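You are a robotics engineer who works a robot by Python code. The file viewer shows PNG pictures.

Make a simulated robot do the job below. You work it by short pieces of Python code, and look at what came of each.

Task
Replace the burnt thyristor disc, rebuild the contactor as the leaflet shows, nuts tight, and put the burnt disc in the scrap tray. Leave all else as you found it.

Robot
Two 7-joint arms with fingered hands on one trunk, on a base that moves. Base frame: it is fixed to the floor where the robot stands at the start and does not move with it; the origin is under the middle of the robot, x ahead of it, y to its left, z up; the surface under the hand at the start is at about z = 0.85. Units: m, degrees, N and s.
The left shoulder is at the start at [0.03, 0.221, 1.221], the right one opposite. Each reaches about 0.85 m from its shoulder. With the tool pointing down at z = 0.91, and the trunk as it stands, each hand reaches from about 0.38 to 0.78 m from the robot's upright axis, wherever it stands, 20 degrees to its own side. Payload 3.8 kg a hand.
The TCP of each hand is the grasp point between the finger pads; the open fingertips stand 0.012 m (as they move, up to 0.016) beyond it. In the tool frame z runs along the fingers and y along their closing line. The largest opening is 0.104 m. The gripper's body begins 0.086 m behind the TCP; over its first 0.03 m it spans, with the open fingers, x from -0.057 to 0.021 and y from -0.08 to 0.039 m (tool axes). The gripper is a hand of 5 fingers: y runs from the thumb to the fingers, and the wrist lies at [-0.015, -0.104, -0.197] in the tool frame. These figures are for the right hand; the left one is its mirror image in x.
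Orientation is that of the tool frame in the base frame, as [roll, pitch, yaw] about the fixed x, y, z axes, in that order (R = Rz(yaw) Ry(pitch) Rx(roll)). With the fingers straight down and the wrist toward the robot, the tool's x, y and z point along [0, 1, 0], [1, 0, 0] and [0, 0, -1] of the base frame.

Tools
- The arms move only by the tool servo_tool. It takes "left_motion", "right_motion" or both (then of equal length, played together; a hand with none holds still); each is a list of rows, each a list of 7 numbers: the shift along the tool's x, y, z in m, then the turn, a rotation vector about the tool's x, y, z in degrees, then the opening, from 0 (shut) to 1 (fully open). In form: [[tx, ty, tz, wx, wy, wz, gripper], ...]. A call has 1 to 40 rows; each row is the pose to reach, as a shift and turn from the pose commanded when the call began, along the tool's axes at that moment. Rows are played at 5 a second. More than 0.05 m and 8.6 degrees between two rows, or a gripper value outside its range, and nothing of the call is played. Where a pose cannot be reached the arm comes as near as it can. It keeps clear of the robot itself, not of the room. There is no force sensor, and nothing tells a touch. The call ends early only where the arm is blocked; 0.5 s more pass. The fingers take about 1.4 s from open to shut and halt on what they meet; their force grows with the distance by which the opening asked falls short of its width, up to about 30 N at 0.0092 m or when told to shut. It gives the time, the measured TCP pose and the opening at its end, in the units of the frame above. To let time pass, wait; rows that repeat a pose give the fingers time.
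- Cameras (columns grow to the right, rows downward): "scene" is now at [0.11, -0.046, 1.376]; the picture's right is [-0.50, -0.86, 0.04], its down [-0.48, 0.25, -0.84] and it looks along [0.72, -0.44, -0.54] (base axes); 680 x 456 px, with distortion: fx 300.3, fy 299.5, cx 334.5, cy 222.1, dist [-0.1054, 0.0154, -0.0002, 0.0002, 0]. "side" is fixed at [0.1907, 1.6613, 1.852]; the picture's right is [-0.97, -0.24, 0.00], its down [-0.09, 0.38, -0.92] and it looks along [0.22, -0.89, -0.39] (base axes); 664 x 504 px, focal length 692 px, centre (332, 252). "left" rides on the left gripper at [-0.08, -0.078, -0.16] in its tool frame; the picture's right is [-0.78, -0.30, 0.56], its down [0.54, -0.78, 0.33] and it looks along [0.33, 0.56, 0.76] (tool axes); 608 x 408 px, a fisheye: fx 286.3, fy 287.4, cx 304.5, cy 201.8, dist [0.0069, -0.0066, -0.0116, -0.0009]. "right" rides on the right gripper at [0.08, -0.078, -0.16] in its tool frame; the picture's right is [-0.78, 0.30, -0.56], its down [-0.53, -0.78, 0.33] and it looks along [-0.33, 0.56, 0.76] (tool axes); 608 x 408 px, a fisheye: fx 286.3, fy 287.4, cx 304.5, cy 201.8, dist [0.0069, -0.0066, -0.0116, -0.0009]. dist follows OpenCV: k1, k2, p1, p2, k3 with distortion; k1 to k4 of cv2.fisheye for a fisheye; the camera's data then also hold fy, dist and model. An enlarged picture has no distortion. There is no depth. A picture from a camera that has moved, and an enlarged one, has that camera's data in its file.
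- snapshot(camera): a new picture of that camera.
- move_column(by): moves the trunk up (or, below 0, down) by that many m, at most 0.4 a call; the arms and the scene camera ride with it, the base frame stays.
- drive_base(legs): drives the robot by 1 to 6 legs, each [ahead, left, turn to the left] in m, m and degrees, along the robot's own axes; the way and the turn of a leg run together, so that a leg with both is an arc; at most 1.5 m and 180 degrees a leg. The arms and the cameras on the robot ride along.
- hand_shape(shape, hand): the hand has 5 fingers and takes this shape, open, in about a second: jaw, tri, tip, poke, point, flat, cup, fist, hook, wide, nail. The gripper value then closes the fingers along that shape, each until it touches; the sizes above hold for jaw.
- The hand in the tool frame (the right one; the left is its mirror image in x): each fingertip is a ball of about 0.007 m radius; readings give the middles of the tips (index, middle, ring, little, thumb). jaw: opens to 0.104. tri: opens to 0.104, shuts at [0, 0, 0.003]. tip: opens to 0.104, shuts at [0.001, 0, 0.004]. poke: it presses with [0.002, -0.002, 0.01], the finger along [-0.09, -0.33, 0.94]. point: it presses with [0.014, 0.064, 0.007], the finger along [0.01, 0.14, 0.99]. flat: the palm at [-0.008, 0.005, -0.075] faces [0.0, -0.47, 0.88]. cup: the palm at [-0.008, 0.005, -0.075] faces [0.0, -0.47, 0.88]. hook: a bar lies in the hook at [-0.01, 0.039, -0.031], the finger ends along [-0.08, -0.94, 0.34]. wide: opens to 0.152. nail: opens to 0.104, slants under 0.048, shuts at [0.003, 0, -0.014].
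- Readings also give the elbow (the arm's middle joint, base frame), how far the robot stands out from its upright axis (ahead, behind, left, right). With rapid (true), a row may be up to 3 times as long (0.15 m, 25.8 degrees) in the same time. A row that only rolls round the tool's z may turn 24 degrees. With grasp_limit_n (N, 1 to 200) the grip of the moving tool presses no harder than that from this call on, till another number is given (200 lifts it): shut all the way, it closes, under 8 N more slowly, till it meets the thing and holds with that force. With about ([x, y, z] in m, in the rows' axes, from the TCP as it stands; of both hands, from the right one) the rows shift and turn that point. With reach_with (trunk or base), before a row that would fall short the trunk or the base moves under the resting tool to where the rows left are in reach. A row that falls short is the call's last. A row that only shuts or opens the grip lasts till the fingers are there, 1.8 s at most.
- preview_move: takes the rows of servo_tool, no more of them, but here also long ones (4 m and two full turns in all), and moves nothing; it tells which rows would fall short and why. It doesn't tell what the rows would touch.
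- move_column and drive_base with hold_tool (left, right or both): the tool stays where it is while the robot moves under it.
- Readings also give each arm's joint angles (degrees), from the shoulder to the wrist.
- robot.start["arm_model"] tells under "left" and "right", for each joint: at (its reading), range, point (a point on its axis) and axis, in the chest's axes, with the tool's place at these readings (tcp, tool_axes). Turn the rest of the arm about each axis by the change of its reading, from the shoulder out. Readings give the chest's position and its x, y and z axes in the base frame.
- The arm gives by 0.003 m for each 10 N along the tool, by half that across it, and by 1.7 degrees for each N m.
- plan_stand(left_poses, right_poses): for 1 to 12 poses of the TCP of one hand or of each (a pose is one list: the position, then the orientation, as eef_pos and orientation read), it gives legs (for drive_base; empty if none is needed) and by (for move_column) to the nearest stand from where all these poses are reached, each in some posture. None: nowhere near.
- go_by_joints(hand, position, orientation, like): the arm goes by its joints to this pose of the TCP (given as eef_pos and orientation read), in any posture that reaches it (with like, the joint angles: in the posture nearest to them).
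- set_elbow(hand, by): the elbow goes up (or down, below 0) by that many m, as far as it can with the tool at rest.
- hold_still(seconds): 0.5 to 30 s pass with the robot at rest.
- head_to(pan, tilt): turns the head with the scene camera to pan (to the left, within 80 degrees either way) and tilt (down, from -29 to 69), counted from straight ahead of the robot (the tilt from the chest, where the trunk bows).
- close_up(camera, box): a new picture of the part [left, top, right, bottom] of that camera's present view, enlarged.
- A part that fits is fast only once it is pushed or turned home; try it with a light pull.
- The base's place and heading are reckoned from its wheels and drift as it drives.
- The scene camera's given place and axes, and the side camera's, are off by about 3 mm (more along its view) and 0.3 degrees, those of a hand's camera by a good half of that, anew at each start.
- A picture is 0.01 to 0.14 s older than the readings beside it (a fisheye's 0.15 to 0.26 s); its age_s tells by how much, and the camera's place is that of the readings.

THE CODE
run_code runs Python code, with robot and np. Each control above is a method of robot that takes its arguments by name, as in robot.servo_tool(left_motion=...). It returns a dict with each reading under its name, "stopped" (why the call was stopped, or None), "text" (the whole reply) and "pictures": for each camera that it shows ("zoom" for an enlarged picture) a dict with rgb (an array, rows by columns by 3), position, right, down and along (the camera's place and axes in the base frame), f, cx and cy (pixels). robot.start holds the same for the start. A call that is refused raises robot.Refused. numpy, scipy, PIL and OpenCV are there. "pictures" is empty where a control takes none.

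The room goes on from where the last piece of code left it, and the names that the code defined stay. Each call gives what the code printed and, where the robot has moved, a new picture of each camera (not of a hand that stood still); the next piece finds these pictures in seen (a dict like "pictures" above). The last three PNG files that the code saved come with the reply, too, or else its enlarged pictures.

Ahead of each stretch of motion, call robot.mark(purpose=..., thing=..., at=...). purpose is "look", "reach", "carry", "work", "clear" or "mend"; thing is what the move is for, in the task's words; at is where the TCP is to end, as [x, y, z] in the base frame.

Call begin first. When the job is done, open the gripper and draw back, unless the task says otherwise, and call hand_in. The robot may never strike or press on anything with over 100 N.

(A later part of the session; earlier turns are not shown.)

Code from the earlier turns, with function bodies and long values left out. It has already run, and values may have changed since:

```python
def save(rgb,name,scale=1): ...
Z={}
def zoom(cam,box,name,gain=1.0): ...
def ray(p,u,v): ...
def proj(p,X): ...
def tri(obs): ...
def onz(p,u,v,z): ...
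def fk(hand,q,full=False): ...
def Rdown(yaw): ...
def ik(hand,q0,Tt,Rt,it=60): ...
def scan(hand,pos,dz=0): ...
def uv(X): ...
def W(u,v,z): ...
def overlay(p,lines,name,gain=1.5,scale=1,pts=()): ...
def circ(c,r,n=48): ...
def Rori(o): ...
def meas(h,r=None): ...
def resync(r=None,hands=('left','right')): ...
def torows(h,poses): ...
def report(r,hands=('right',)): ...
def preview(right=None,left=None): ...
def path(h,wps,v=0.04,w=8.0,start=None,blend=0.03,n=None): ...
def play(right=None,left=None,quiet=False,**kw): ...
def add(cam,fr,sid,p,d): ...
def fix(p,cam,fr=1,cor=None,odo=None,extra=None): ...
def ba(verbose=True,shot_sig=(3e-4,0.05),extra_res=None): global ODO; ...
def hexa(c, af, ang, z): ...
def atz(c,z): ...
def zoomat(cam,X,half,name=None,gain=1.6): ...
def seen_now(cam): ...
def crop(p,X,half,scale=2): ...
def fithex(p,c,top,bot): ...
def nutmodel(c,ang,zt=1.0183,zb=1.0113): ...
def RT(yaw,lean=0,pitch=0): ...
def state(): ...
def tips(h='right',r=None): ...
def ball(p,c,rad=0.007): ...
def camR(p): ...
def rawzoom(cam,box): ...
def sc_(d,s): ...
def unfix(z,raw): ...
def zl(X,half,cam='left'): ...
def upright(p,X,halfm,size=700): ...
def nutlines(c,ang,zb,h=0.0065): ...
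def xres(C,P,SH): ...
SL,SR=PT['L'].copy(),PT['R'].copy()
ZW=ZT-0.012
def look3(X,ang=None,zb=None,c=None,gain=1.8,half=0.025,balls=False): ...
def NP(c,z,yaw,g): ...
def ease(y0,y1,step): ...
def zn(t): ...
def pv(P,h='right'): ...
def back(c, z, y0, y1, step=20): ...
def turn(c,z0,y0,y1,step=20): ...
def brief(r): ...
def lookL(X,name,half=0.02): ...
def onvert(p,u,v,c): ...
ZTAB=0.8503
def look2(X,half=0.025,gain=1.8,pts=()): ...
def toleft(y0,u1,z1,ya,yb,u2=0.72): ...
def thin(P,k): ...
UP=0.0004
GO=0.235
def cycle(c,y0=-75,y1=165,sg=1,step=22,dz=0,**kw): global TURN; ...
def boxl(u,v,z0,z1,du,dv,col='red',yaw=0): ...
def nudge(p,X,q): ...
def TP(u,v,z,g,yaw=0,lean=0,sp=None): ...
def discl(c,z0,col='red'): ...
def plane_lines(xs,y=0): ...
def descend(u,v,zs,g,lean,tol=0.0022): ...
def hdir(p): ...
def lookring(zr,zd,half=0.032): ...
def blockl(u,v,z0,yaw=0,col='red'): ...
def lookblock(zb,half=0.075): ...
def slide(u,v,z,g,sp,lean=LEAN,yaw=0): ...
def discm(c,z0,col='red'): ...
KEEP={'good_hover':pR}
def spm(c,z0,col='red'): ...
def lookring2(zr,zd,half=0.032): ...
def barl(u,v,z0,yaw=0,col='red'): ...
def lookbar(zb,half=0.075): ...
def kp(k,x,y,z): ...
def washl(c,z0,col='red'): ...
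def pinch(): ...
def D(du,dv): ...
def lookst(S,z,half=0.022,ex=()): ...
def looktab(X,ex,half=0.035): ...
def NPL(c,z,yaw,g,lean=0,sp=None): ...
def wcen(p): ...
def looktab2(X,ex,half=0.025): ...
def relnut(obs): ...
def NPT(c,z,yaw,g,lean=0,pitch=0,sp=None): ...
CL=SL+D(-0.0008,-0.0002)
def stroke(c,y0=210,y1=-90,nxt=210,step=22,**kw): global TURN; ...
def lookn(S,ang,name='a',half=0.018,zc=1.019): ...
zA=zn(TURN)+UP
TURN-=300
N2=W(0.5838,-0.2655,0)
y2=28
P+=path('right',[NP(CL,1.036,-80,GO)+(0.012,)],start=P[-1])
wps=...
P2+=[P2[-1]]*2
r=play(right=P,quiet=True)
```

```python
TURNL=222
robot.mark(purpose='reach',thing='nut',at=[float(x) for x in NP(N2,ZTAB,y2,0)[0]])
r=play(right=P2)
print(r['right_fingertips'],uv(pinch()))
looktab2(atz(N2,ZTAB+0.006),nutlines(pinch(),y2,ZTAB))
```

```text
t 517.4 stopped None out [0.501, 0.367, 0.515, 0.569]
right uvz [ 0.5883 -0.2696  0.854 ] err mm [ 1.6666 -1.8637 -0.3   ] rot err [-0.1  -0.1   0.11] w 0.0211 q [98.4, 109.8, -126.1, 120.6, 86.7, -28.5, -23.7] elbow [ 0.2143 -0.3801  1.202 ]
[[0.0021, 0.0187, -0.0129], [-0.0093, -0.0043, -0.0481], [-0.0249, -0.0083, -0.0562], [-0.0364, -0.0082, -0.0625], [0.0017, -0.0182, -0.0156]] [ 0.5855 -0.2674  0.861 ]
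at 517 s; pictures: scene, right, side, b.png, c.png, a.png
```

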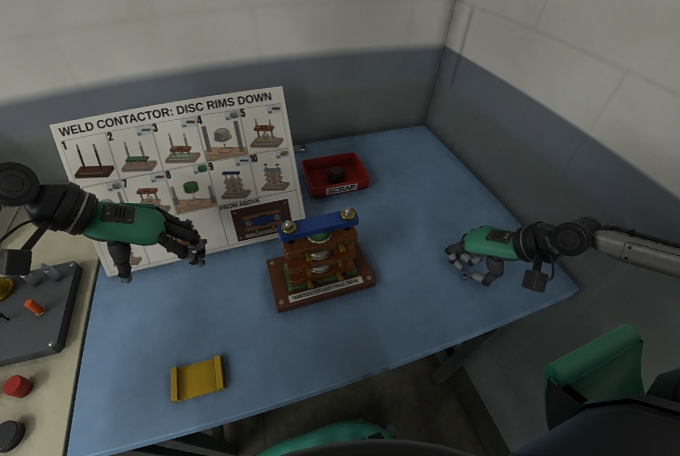

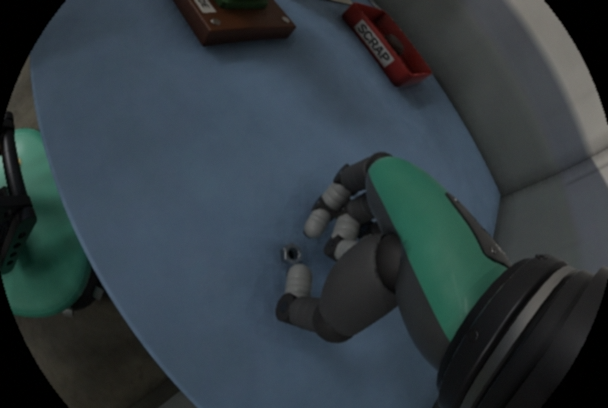

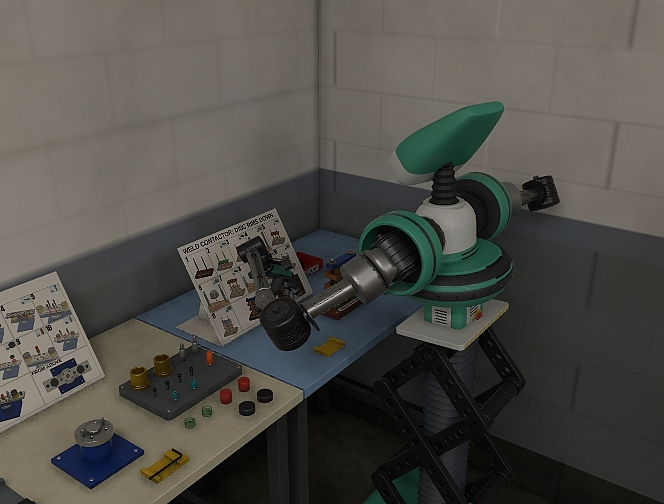

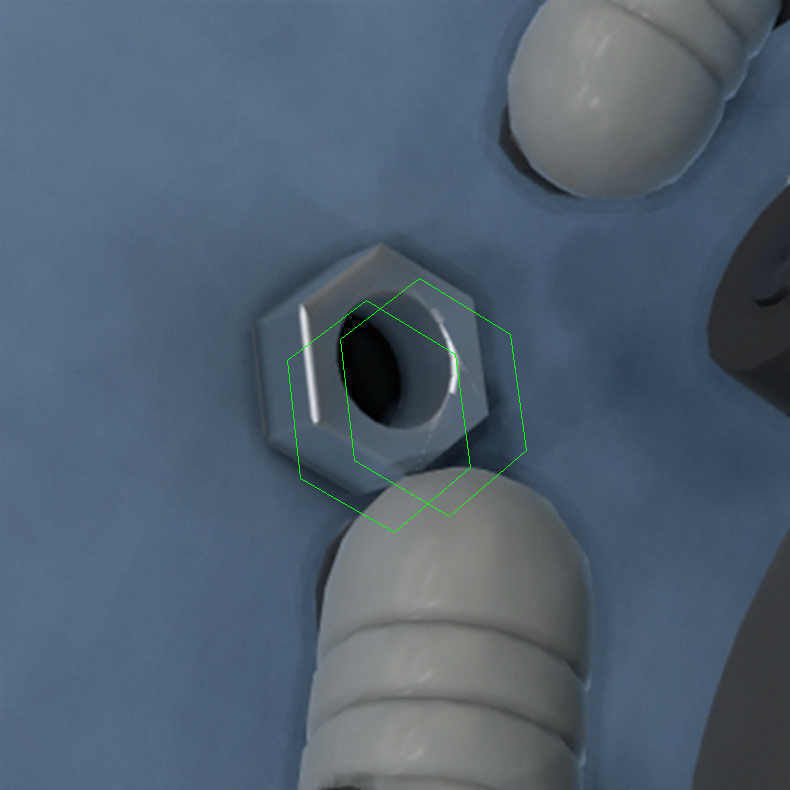

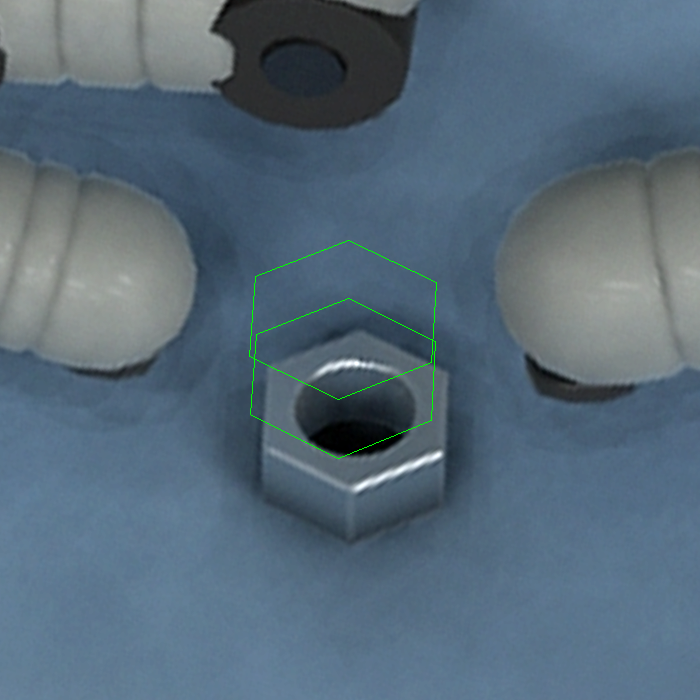

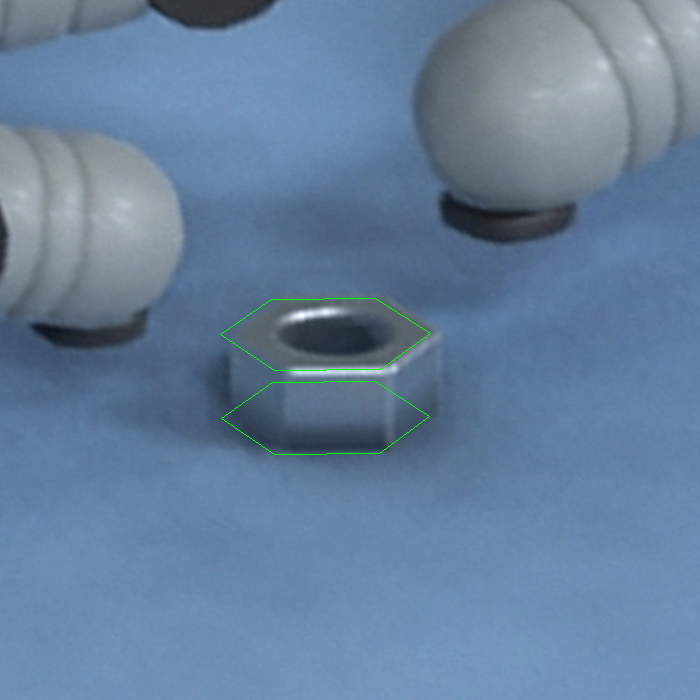

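```python
N2=N2+D(-0.0011,0.0013); zp=ZTAB-0.0005
r=play(right=[NP(N2,ZTAB+0.006,y2,0.2),NP(N2,ZTAB+0.0015,y2,0.2),NP(N2,zp,y2,0.2)])
print(r['right_fingertips'],uv(pinch()))
robot.mark(purpose='carry',thing='nut',at=[float(x) for x in NP(SR,1.0195,15,0)[0]])
r=play(right=[NP(N2,zp,y2,0)]*4,grasp_limit_n=6)
KEEP['n1b']=rawzoom('right',[275,225,330,280])
assert 0.006<r['right_gripper_width']<0.012
r=play(right=[NP(N2,zp+0.003,y2,0),NP(N2,zp+0.010,y2,0),NP(N2+D(0.001,0),zp+0.018,y2,0),NP(N2+D(0.004,0.002),zp+0.024,y2,0)])
print(r['right_fingertips'])
KEEP['n2b']=rawzoom('right',[275,225,330,280])
assert 0.006<r['right_gripper_width']<0.012
c=SR+D(-0.0005,-0.0007); yN=15
wps=[NP(W(0.64,-0.23,0),0.89,27,0)+(0.022,),NP(W(0.715,-0.17,0),0.925,24,0)+(0.028,),NP(W(0.72,-0.115,0),1.02,20,0)+(0.028,),NPT(W(0.70,-0.07,0),1.043,17,0,1,1,0.022),NPT(c+D(0.002,-0.004),1.041,yN,0,2,2,0.016),NPT(c,1.028,yN,0,2,2,0.007)]
P=path('right',wps); P+=[P[-1]]*2; print(len(P),pv(P))
r=play(right=P)
print(r['right_fingertips'])
lookst(SR,1.026,half=0.018,ex=nutlines(SR,yN,1.0268))
```

```text
t 518.3 stopped None out [0.501, 0.367, 0.515, 0.572]
right uvz [ 0.5873 -0.266   0.8435] err mm [1.7755 0.436  0.7   ] rot err [-0.2  -0.1   0.11] w 0.021 q [93.3, 107.1, -124.4, 119.8, 86.2, -24.3, -22.3] elbow [ 0.2249 -0.3837  1.2104]
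[[0.0013, 0.0169, -0.0144], [-0.0093, -0.0043, -0.0481], [-0.0249, -0.0083, -0.0562], [-0.0364, -0.0082, -0.0625], [0.0017, -0.0182, -0.0156]] [ 0.5845 -0.2638  0.8505]
t 520.1 stopped None out [0.501, 0.367, 0.515, 0.572]
right uvz [ 0.5881 -0.2666  0.843 ] err mm [ 2.4964 -0.235   0.2   ] rot err [-0.1  -0.1   0.11] w 0.0087 q [93.4, 107.2, -124.4, 119.7, 86.5, -24.4, -22.6] elbow [ 0.2249 -0.3837  1.2104]
t 521.3 stopped None out [0.501, 0.367, 0.515, 0.57]
right uvz [ 0.5909 -0.2647  0.8674] err mm [ 1.3496 -0.2578  0.6   ] rot err [-0.1  -0.1   0.11] w 0.0085 q [93.5, 109.1, -120.3, 122.2, 86.4, -28.7, -21.0] elbow [ 0.2146 -0.3866  1.2098]
[[0.0042, 0.0107, -0.0129], [-0.0088, -0.0025, -0.0582], [-0.0253, -0.0036, -0.0656], [-0.0363, -0.0066, -0.0693], [0.0031, -0.0136, -0.0144]]
21 every row is in reach
t 525.6 stopped None out [0.501, 0.367, 0.515, 0.553]
right uvz [ 0.6788 -0.0407  1.0192] err mm [ 1.4692  1.1488 -1.6411] rot err [ 0.   -0.1  -0.05] w 0.0084 q [107.1, 69.9, -105.7, 133.5, 63.6, -61.2, 56.7] elbow [ 0.4121 -0.3643  1.2529]
[[0.0043, 0.0095, -0.0142], [-0.0088, -0.0025, -0.0582], [-0.0253, -0.0036, -0.0656], [-0.0363, -0.0066, -0.0693], [0.0031, -0.0136, -0.0144]]
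at 526 s; pictures: scene, right, side, a.png, b.png, c.png
```

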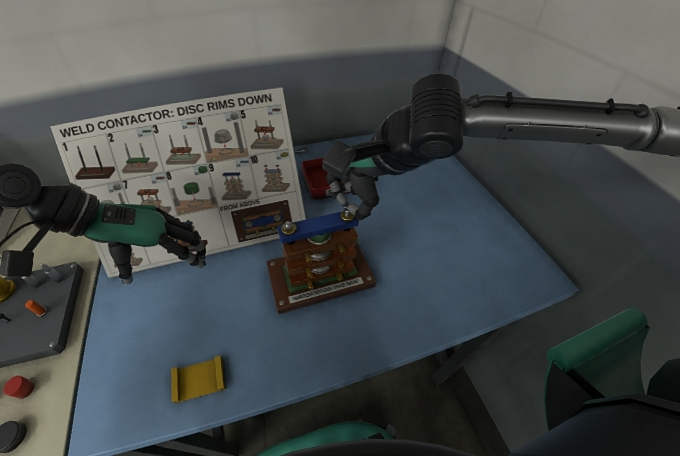

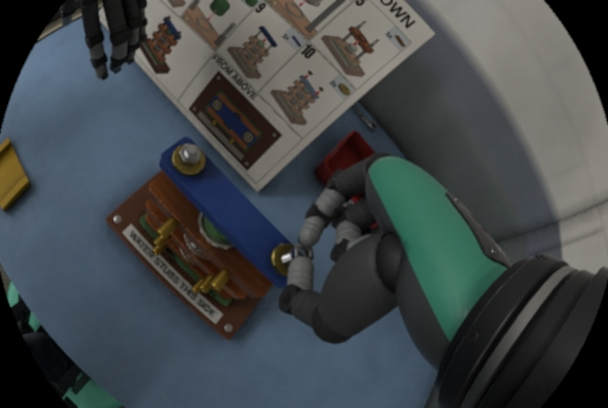

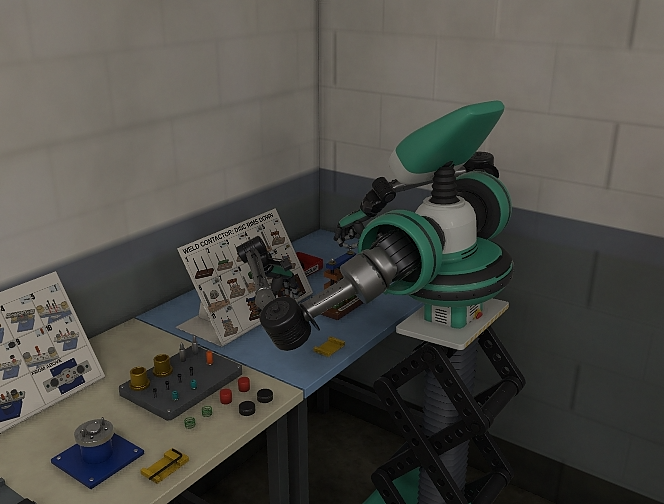

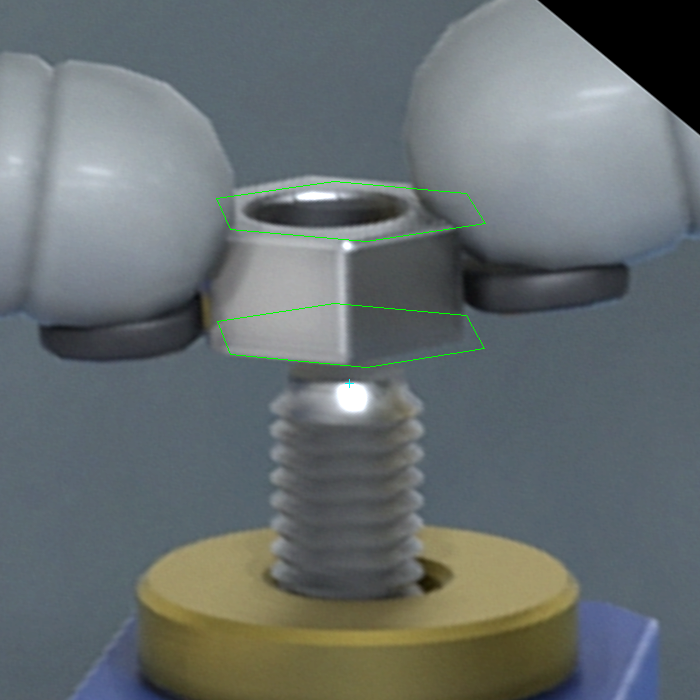

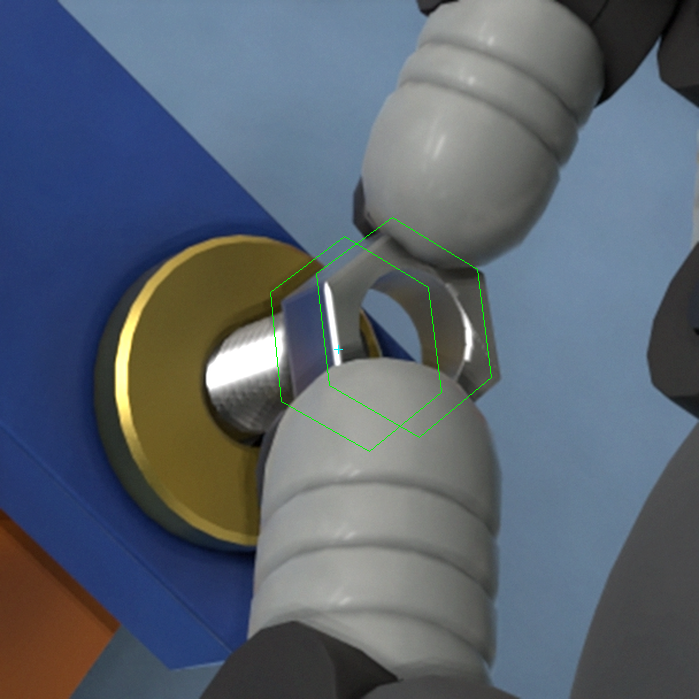

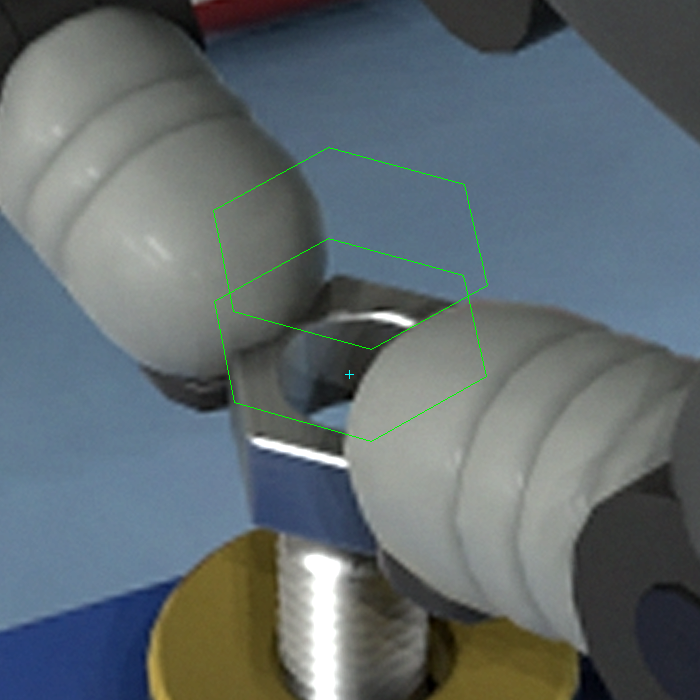

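```python
c=c+D(-0.0007,0.0011); tl=(2,0.3)
r=play(right=[NPT(c,1.0277,yN,0,2,1),NPT(c,1.0268,yN,0,*tl),NPT(c,1.0265,yN,0,*tl),NPT(c,1.0265,yN,0,*tl)])
lookst(SR,1.025,half=0.018,ex=nutlines(SR,yN,1.0248))
```

```text
t 526.6 stopped None out [0.501, 0.367, 0.515, 0.555]
right uvz [ 0.6771 -0.0402  1.0192] err mm [ 0.2454  0.4568 -0.1813] rot err [ 0.21  0.2  -0.2 ] w 0.0084 q [106.6, 70.8, -105.8, 134.7, 61.5, -60.2, 57.8] elbow [ 0.4101 -0.3656  1.2484]
at 527 s; pictures: scene, side, a.png, b.png, c.png
```

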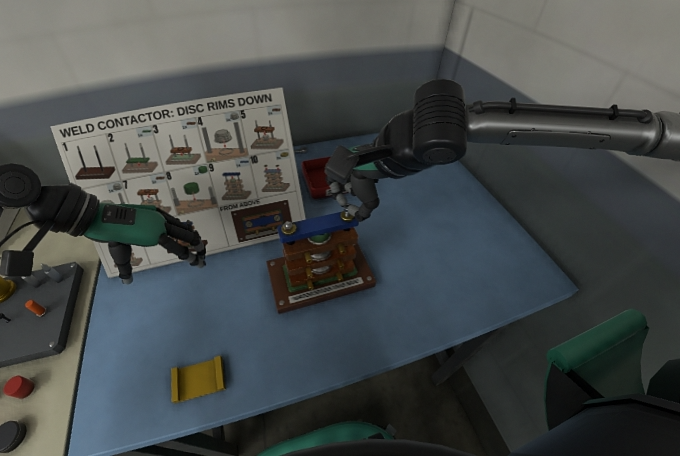

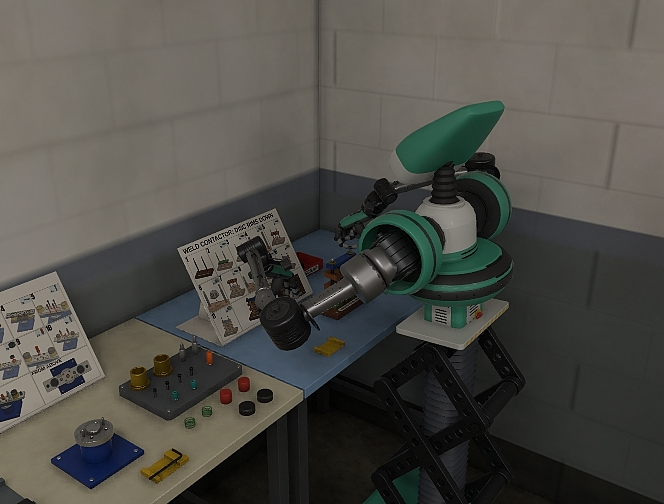

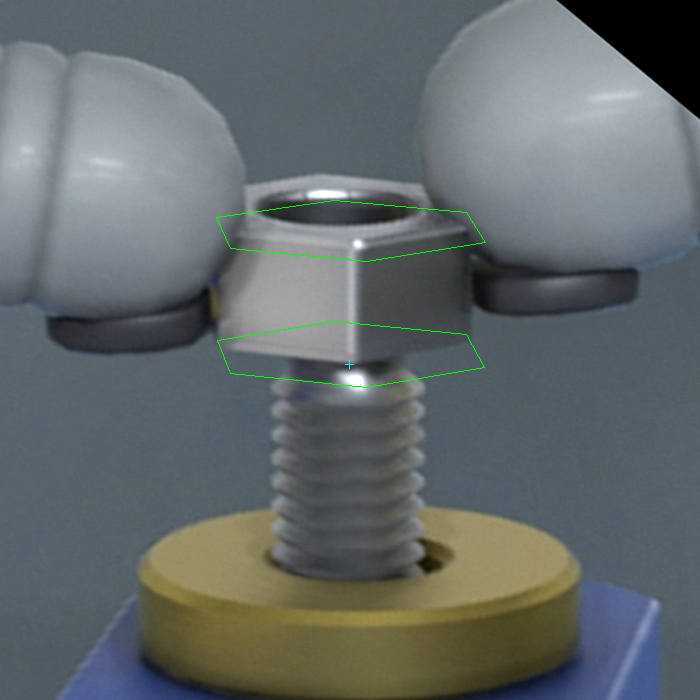

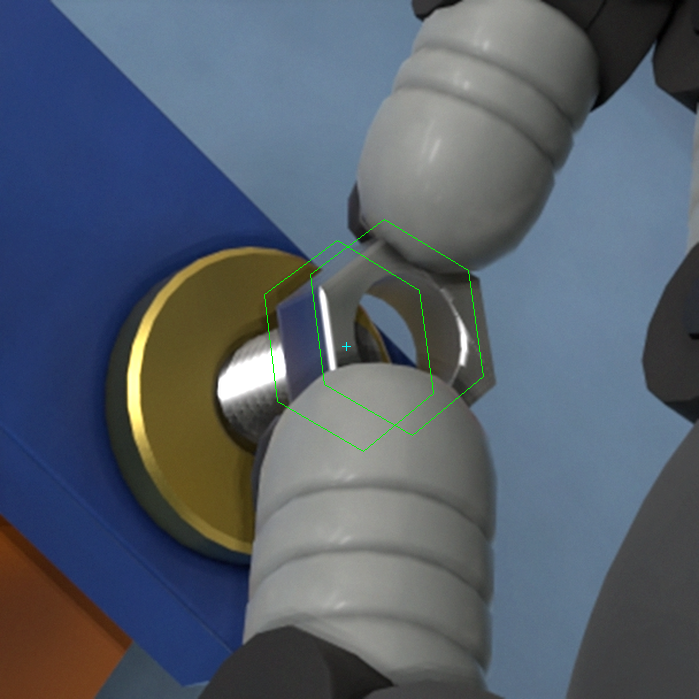

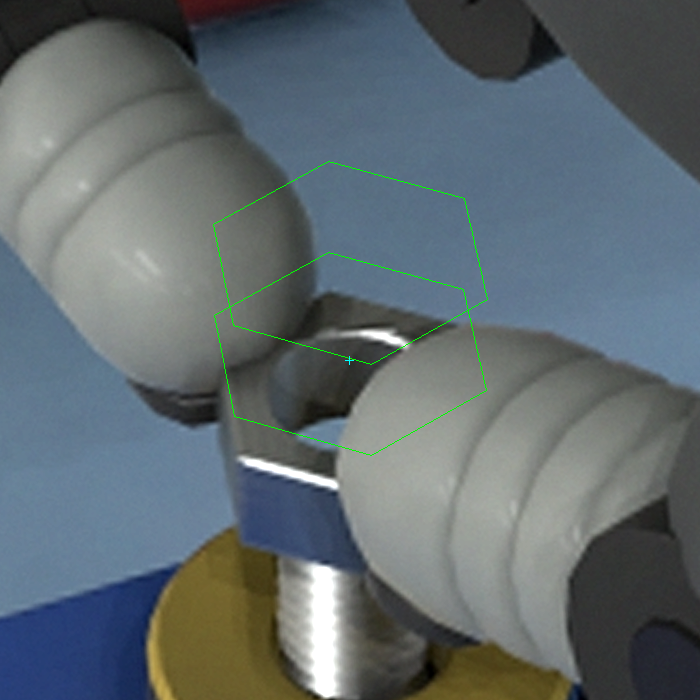

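```python
c=c+D(-0.0003,0.0002)
P=path('right',[NPT(c,1.0194,yN,0,*tl,sp=0.002)]); P+=[P[-1]]
r=play(right=P); print(r['right_fingertips'])
lookst(SR,1.021,half=0.018,ex=nutlines(SR,yN,1.0185))
CR=SR+D(-0.0010,0.0002)
for lo,hi in ((-90,210),(-75,165),(-105,195)):
    P=[NP(CR,1.019,y,0) for y in ease(15,lo,20)]+back(CR,1.0185,lo,hi,22)
    print(lo,hi,pv(P))
    P+=turn(CR,1.0185,hi,lo,22); print('   ',len(P),pv(P[:40]))
```

```text
t 528.1 stopped None out [0.501, 0.367, 0.515, 0.555]
right uvz [ 0.6781 -0.0414  1.0133] err mm [ 1.5936 -0.9269  1.0187] rot err [-0.1 -0.  -0.1] w 0.0084 q [105.6, 70.8, -106.2, 134.9, 59.5, -59.8, 58.6] elbow [ 0.4106 -0.3674  1.2464]
[[0.0043, 0.0095, -0.0142], [-0.0088, -0.0025, -0.0582], [-0.0253, -0.0036, -0.0656], [-0.0363, -0.0066, -0.0693], [0.0031, -0.0136, -0.0144]]
-90 210 every row is in reach
    39 every row is in reach
-75 165 every row is in reach
    32 every row is in reach
-105 195 every row is in reach
    39 every row is in reach
at 528 s; pictures: scene, right, side, a.png, b.png, c.png
```

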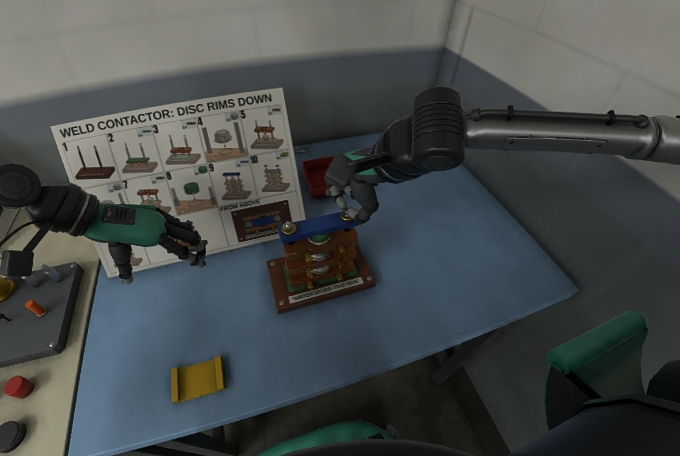

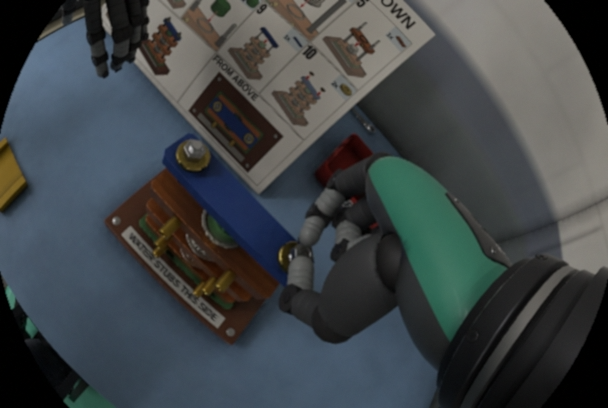

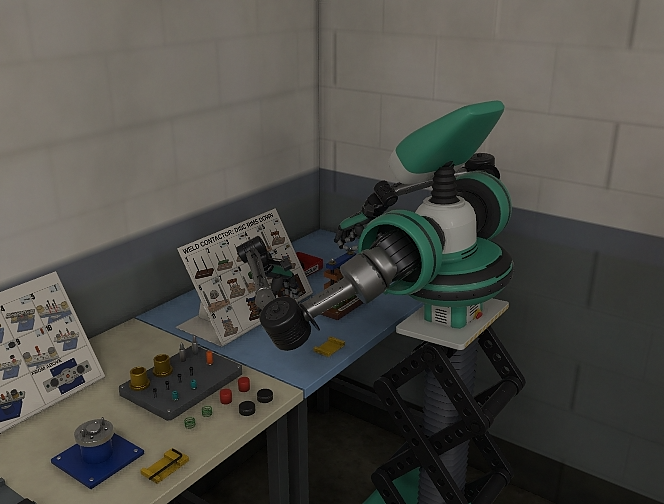

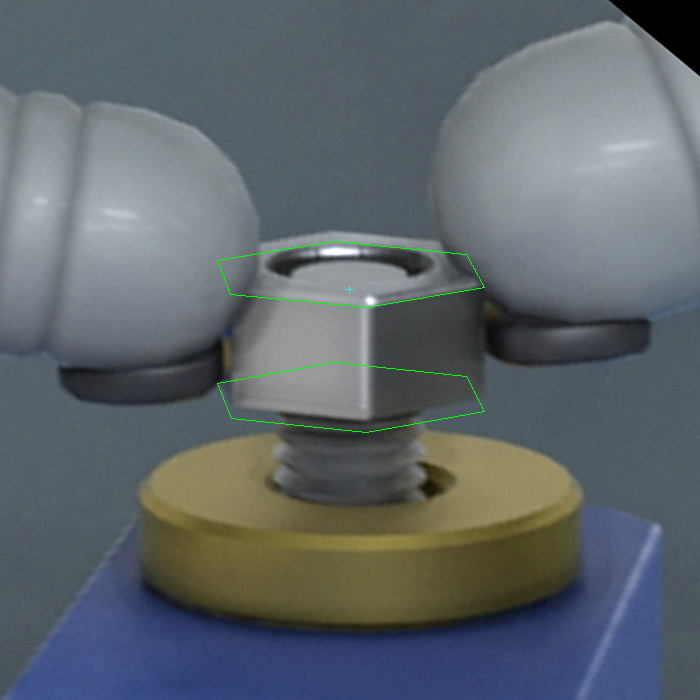

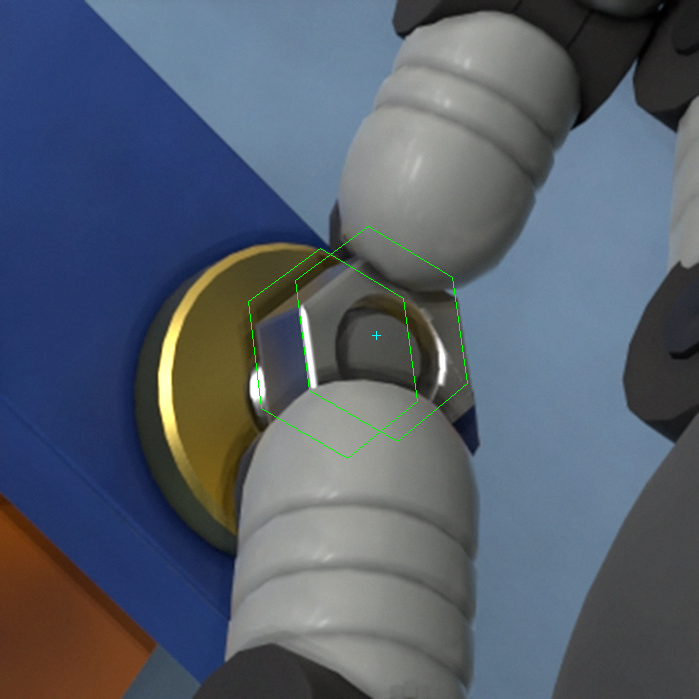

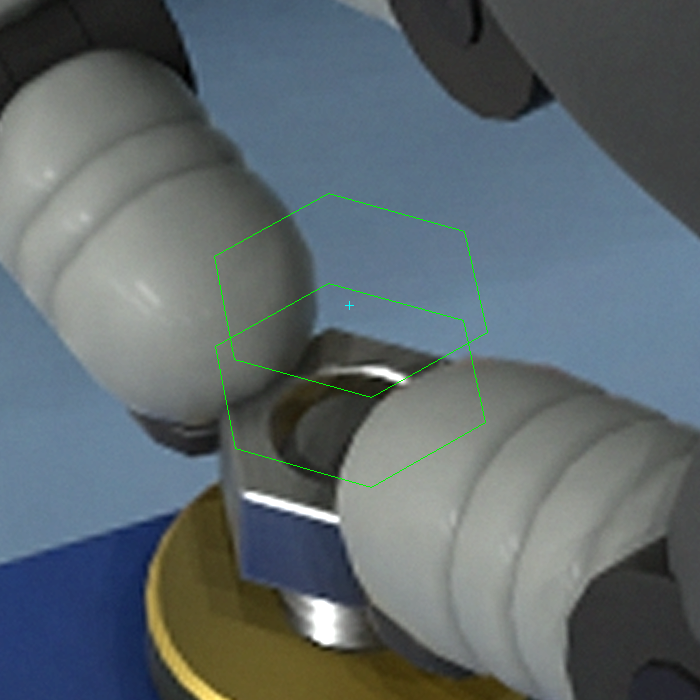

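```python
TURN=1814; UP=0.0006
robot.mark(purpose='work',thing='right nut',at=[float(x) for x in NP(CR,ZW+UP,-90,0)[0]])
z0=1.0192
P=[NPT(CR,z0+0.00125*(y-15)/360,y,0,2*(y+90)/105,0) for y in ease(15,-90,20)]
TURN-=105
P+=back(CR,zn(TURN)+UP,-90,210,22)
r=play(right=P,grasp_limit_n=10,quiet=True); brief(r)
assert 0.005<r['right_gripper_width']<0.013
lookn(SR,30,'c',zc=1.021)
r=stroke(CR)
lookn(SR,30,'a',zc=1.021)
```

```text
t 535.7 turn 1709 w 0.0082 tips [  2.8   9.5 -14.1] [  3.1 -13.6 -14.4] err [ 1.2 -0.2 -0.1] q [105.9, 29.9, -108.8, 89.1, 117.5, -111.0, -152.7]
t 544.8 turn 1409 w 0.0074 tips [  3.7  10.5 -12.8] [  3.  -13.8 -14.3] err [ 1.  -1.   0.3] q [105.2, 29.9, -108.6, 88.9, 117.2, -111.1, -152.5]
at 545 s; pictures: scene, right, side, c.png, a.png
```

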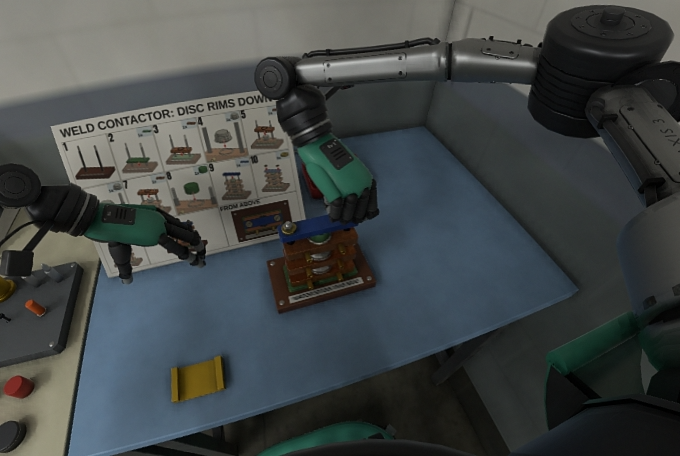

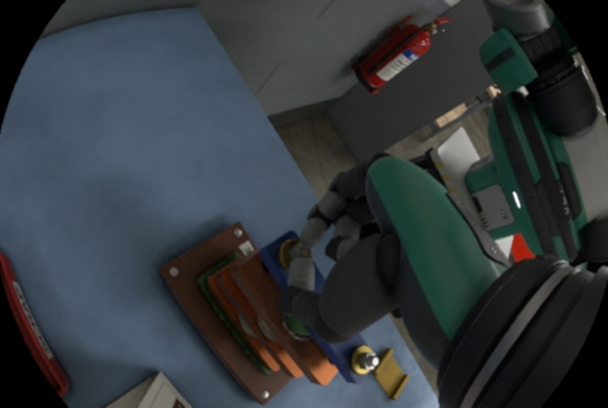

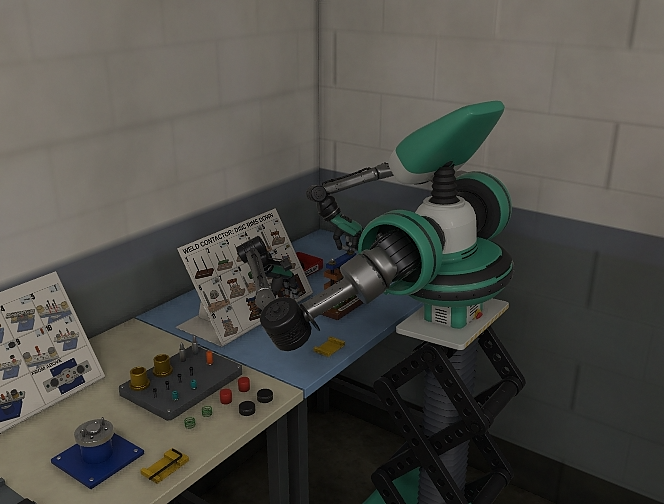

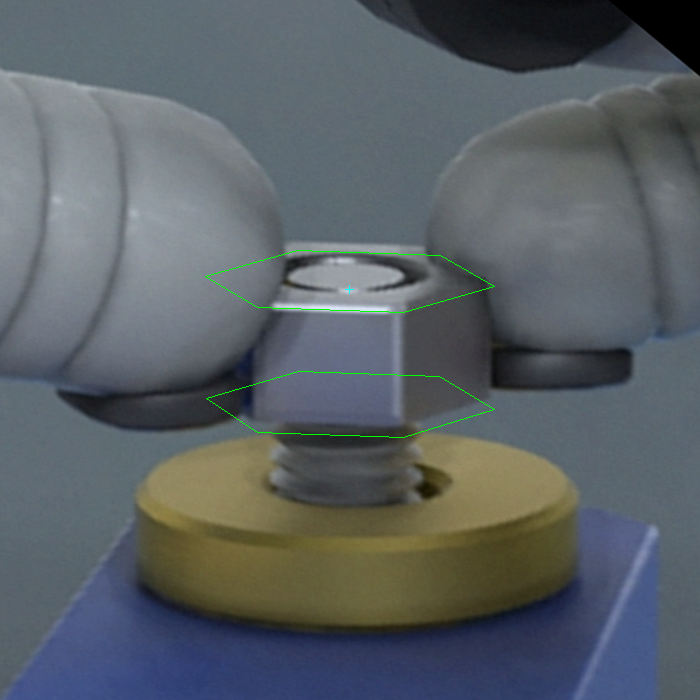

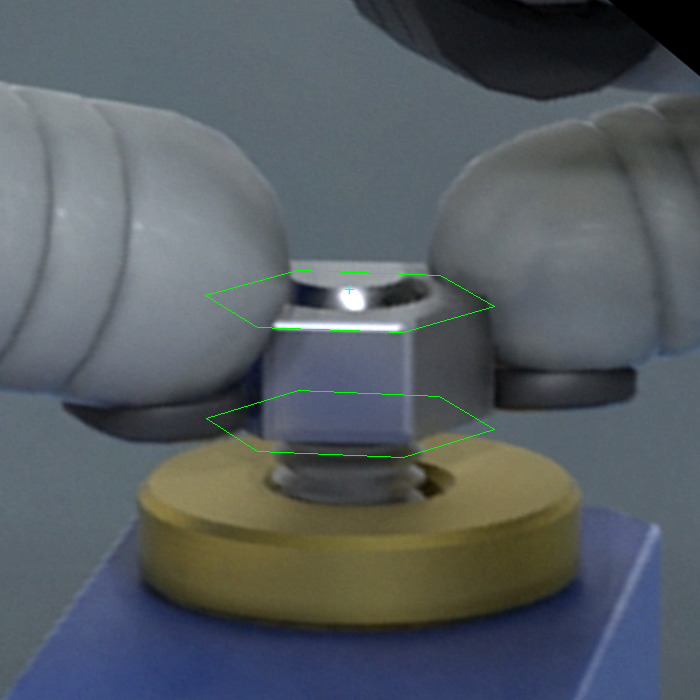

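```python
for i in range(3):
    if i==2: UP=0.001
    r=stroke(CR)
lookn(SR,30,zc=1.019)
```

```text
t 554.1 turn 1109 w 0.0079 tips [  4.5  10.1 -13.4] [  3.  -13.8 -14.3] err [1.4 0.3 0.1] q [107.3, 29.5, -110.4, 89.2, 118.6, -110.4, -152.9]
t 563.2 turn 809 w 0.0072 tips [  2.   10.1 -13. ] [  3.5 -13.8 -15.3] err [ 0.7  0.1 -1.4] q [105.7, 29.8, -109.0, 89.1, 117.4, -110.7, -152.7]
t 572.6 turn 509 w 0.008 tips [  5.3  10.4 -12.8] [  2.3 -13.8 -16.4] err [ 0.6  0.6 -1.2] q [105.2, 29.8, -108.9, 88.9, 117.0, -110.6, -152.8]
at 573 s; pictures: scene, side, a.png
```

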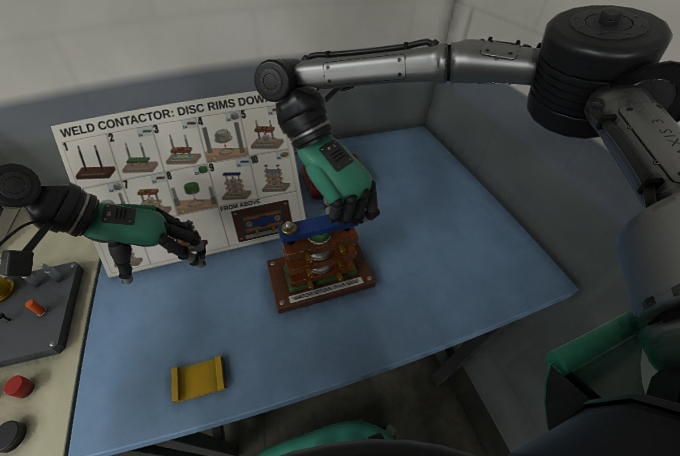

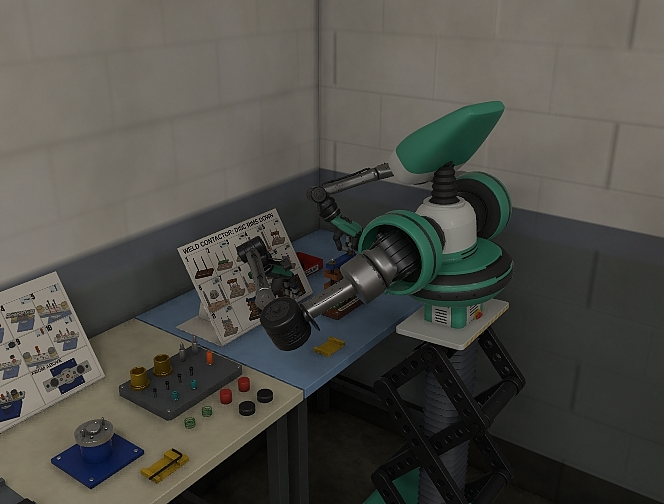

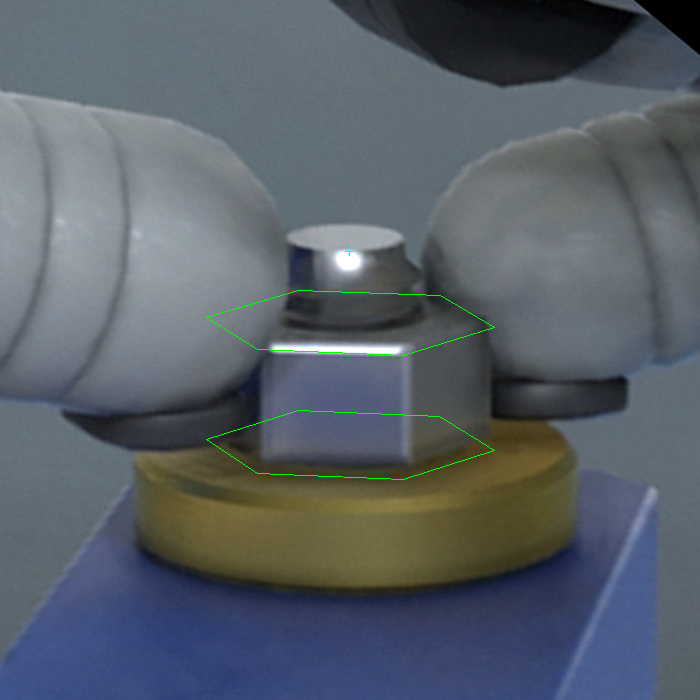

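```python
r=stroke(CR)
lookn(SR,30,zc=1.017)
```

```text
t 581.9 turn 209 w 0.008 tips [  4.3  10.2 -13. ] [  2.3 -13.8 -16.4] err [ 2.4 -0.1  0.3] q [106.6, 29.6, -109.9, 89.2, 118.0, -110.2, -152.8]
at 582 s; pictures: scene, side, a.png
```

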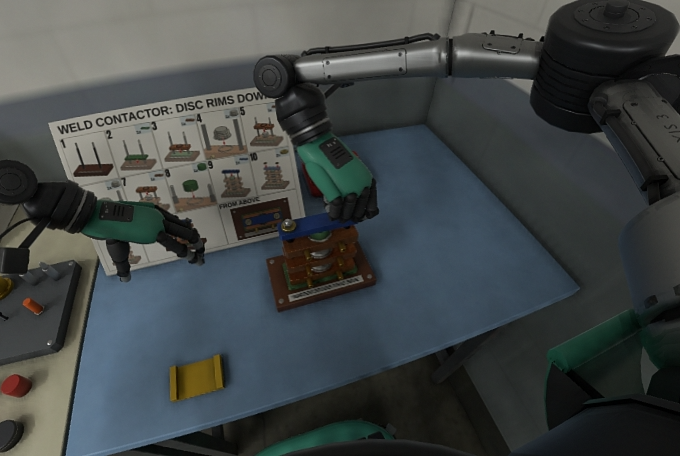

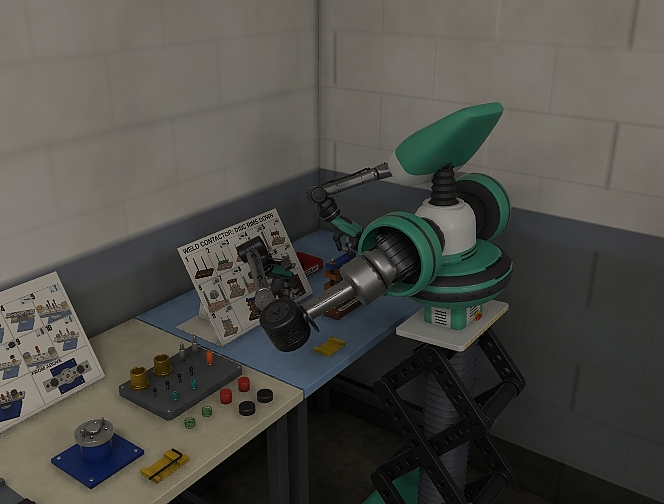

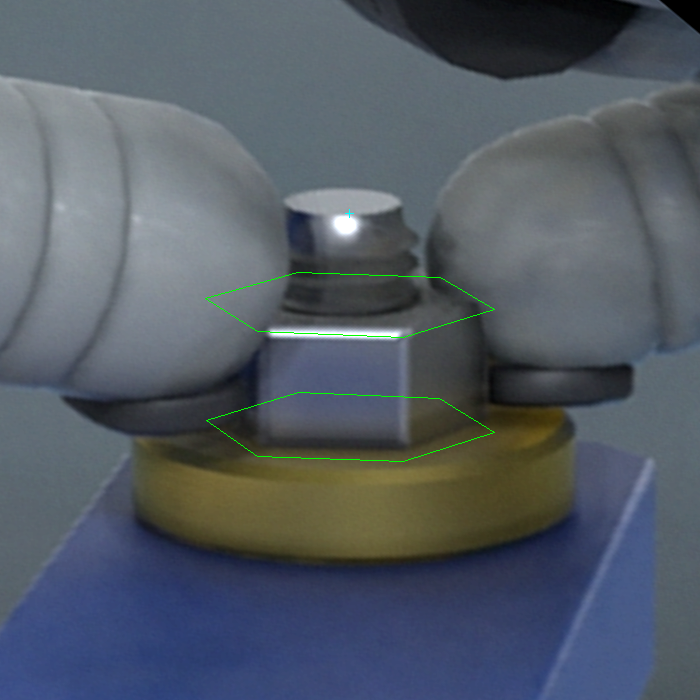

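```python
P=[NP(CR,zn(TURN)+UP,210,0)]+turn(CR,zn(TURN)+UP,210,30,16); TURN-=180
r=play(right=P,grasp_limit_n=25,quiet=True); brief(r)
lookst(SR,1.017,half=0.018,ex=nutlines(SR,30,zn(TURN)))
```

```text
t 585.1 turn 29 w 0.0051 tips [  4.1  10.  -12. ] [  2.3 -13.1 -15.3] err [ 2.3 -0.4  1.3] q [120.1, 70.3, -122.6, 131.9, 68.6, -47.5, 39.5]
at 585 s; pictures: scene, right, side, a.png, b.png, c.png
```

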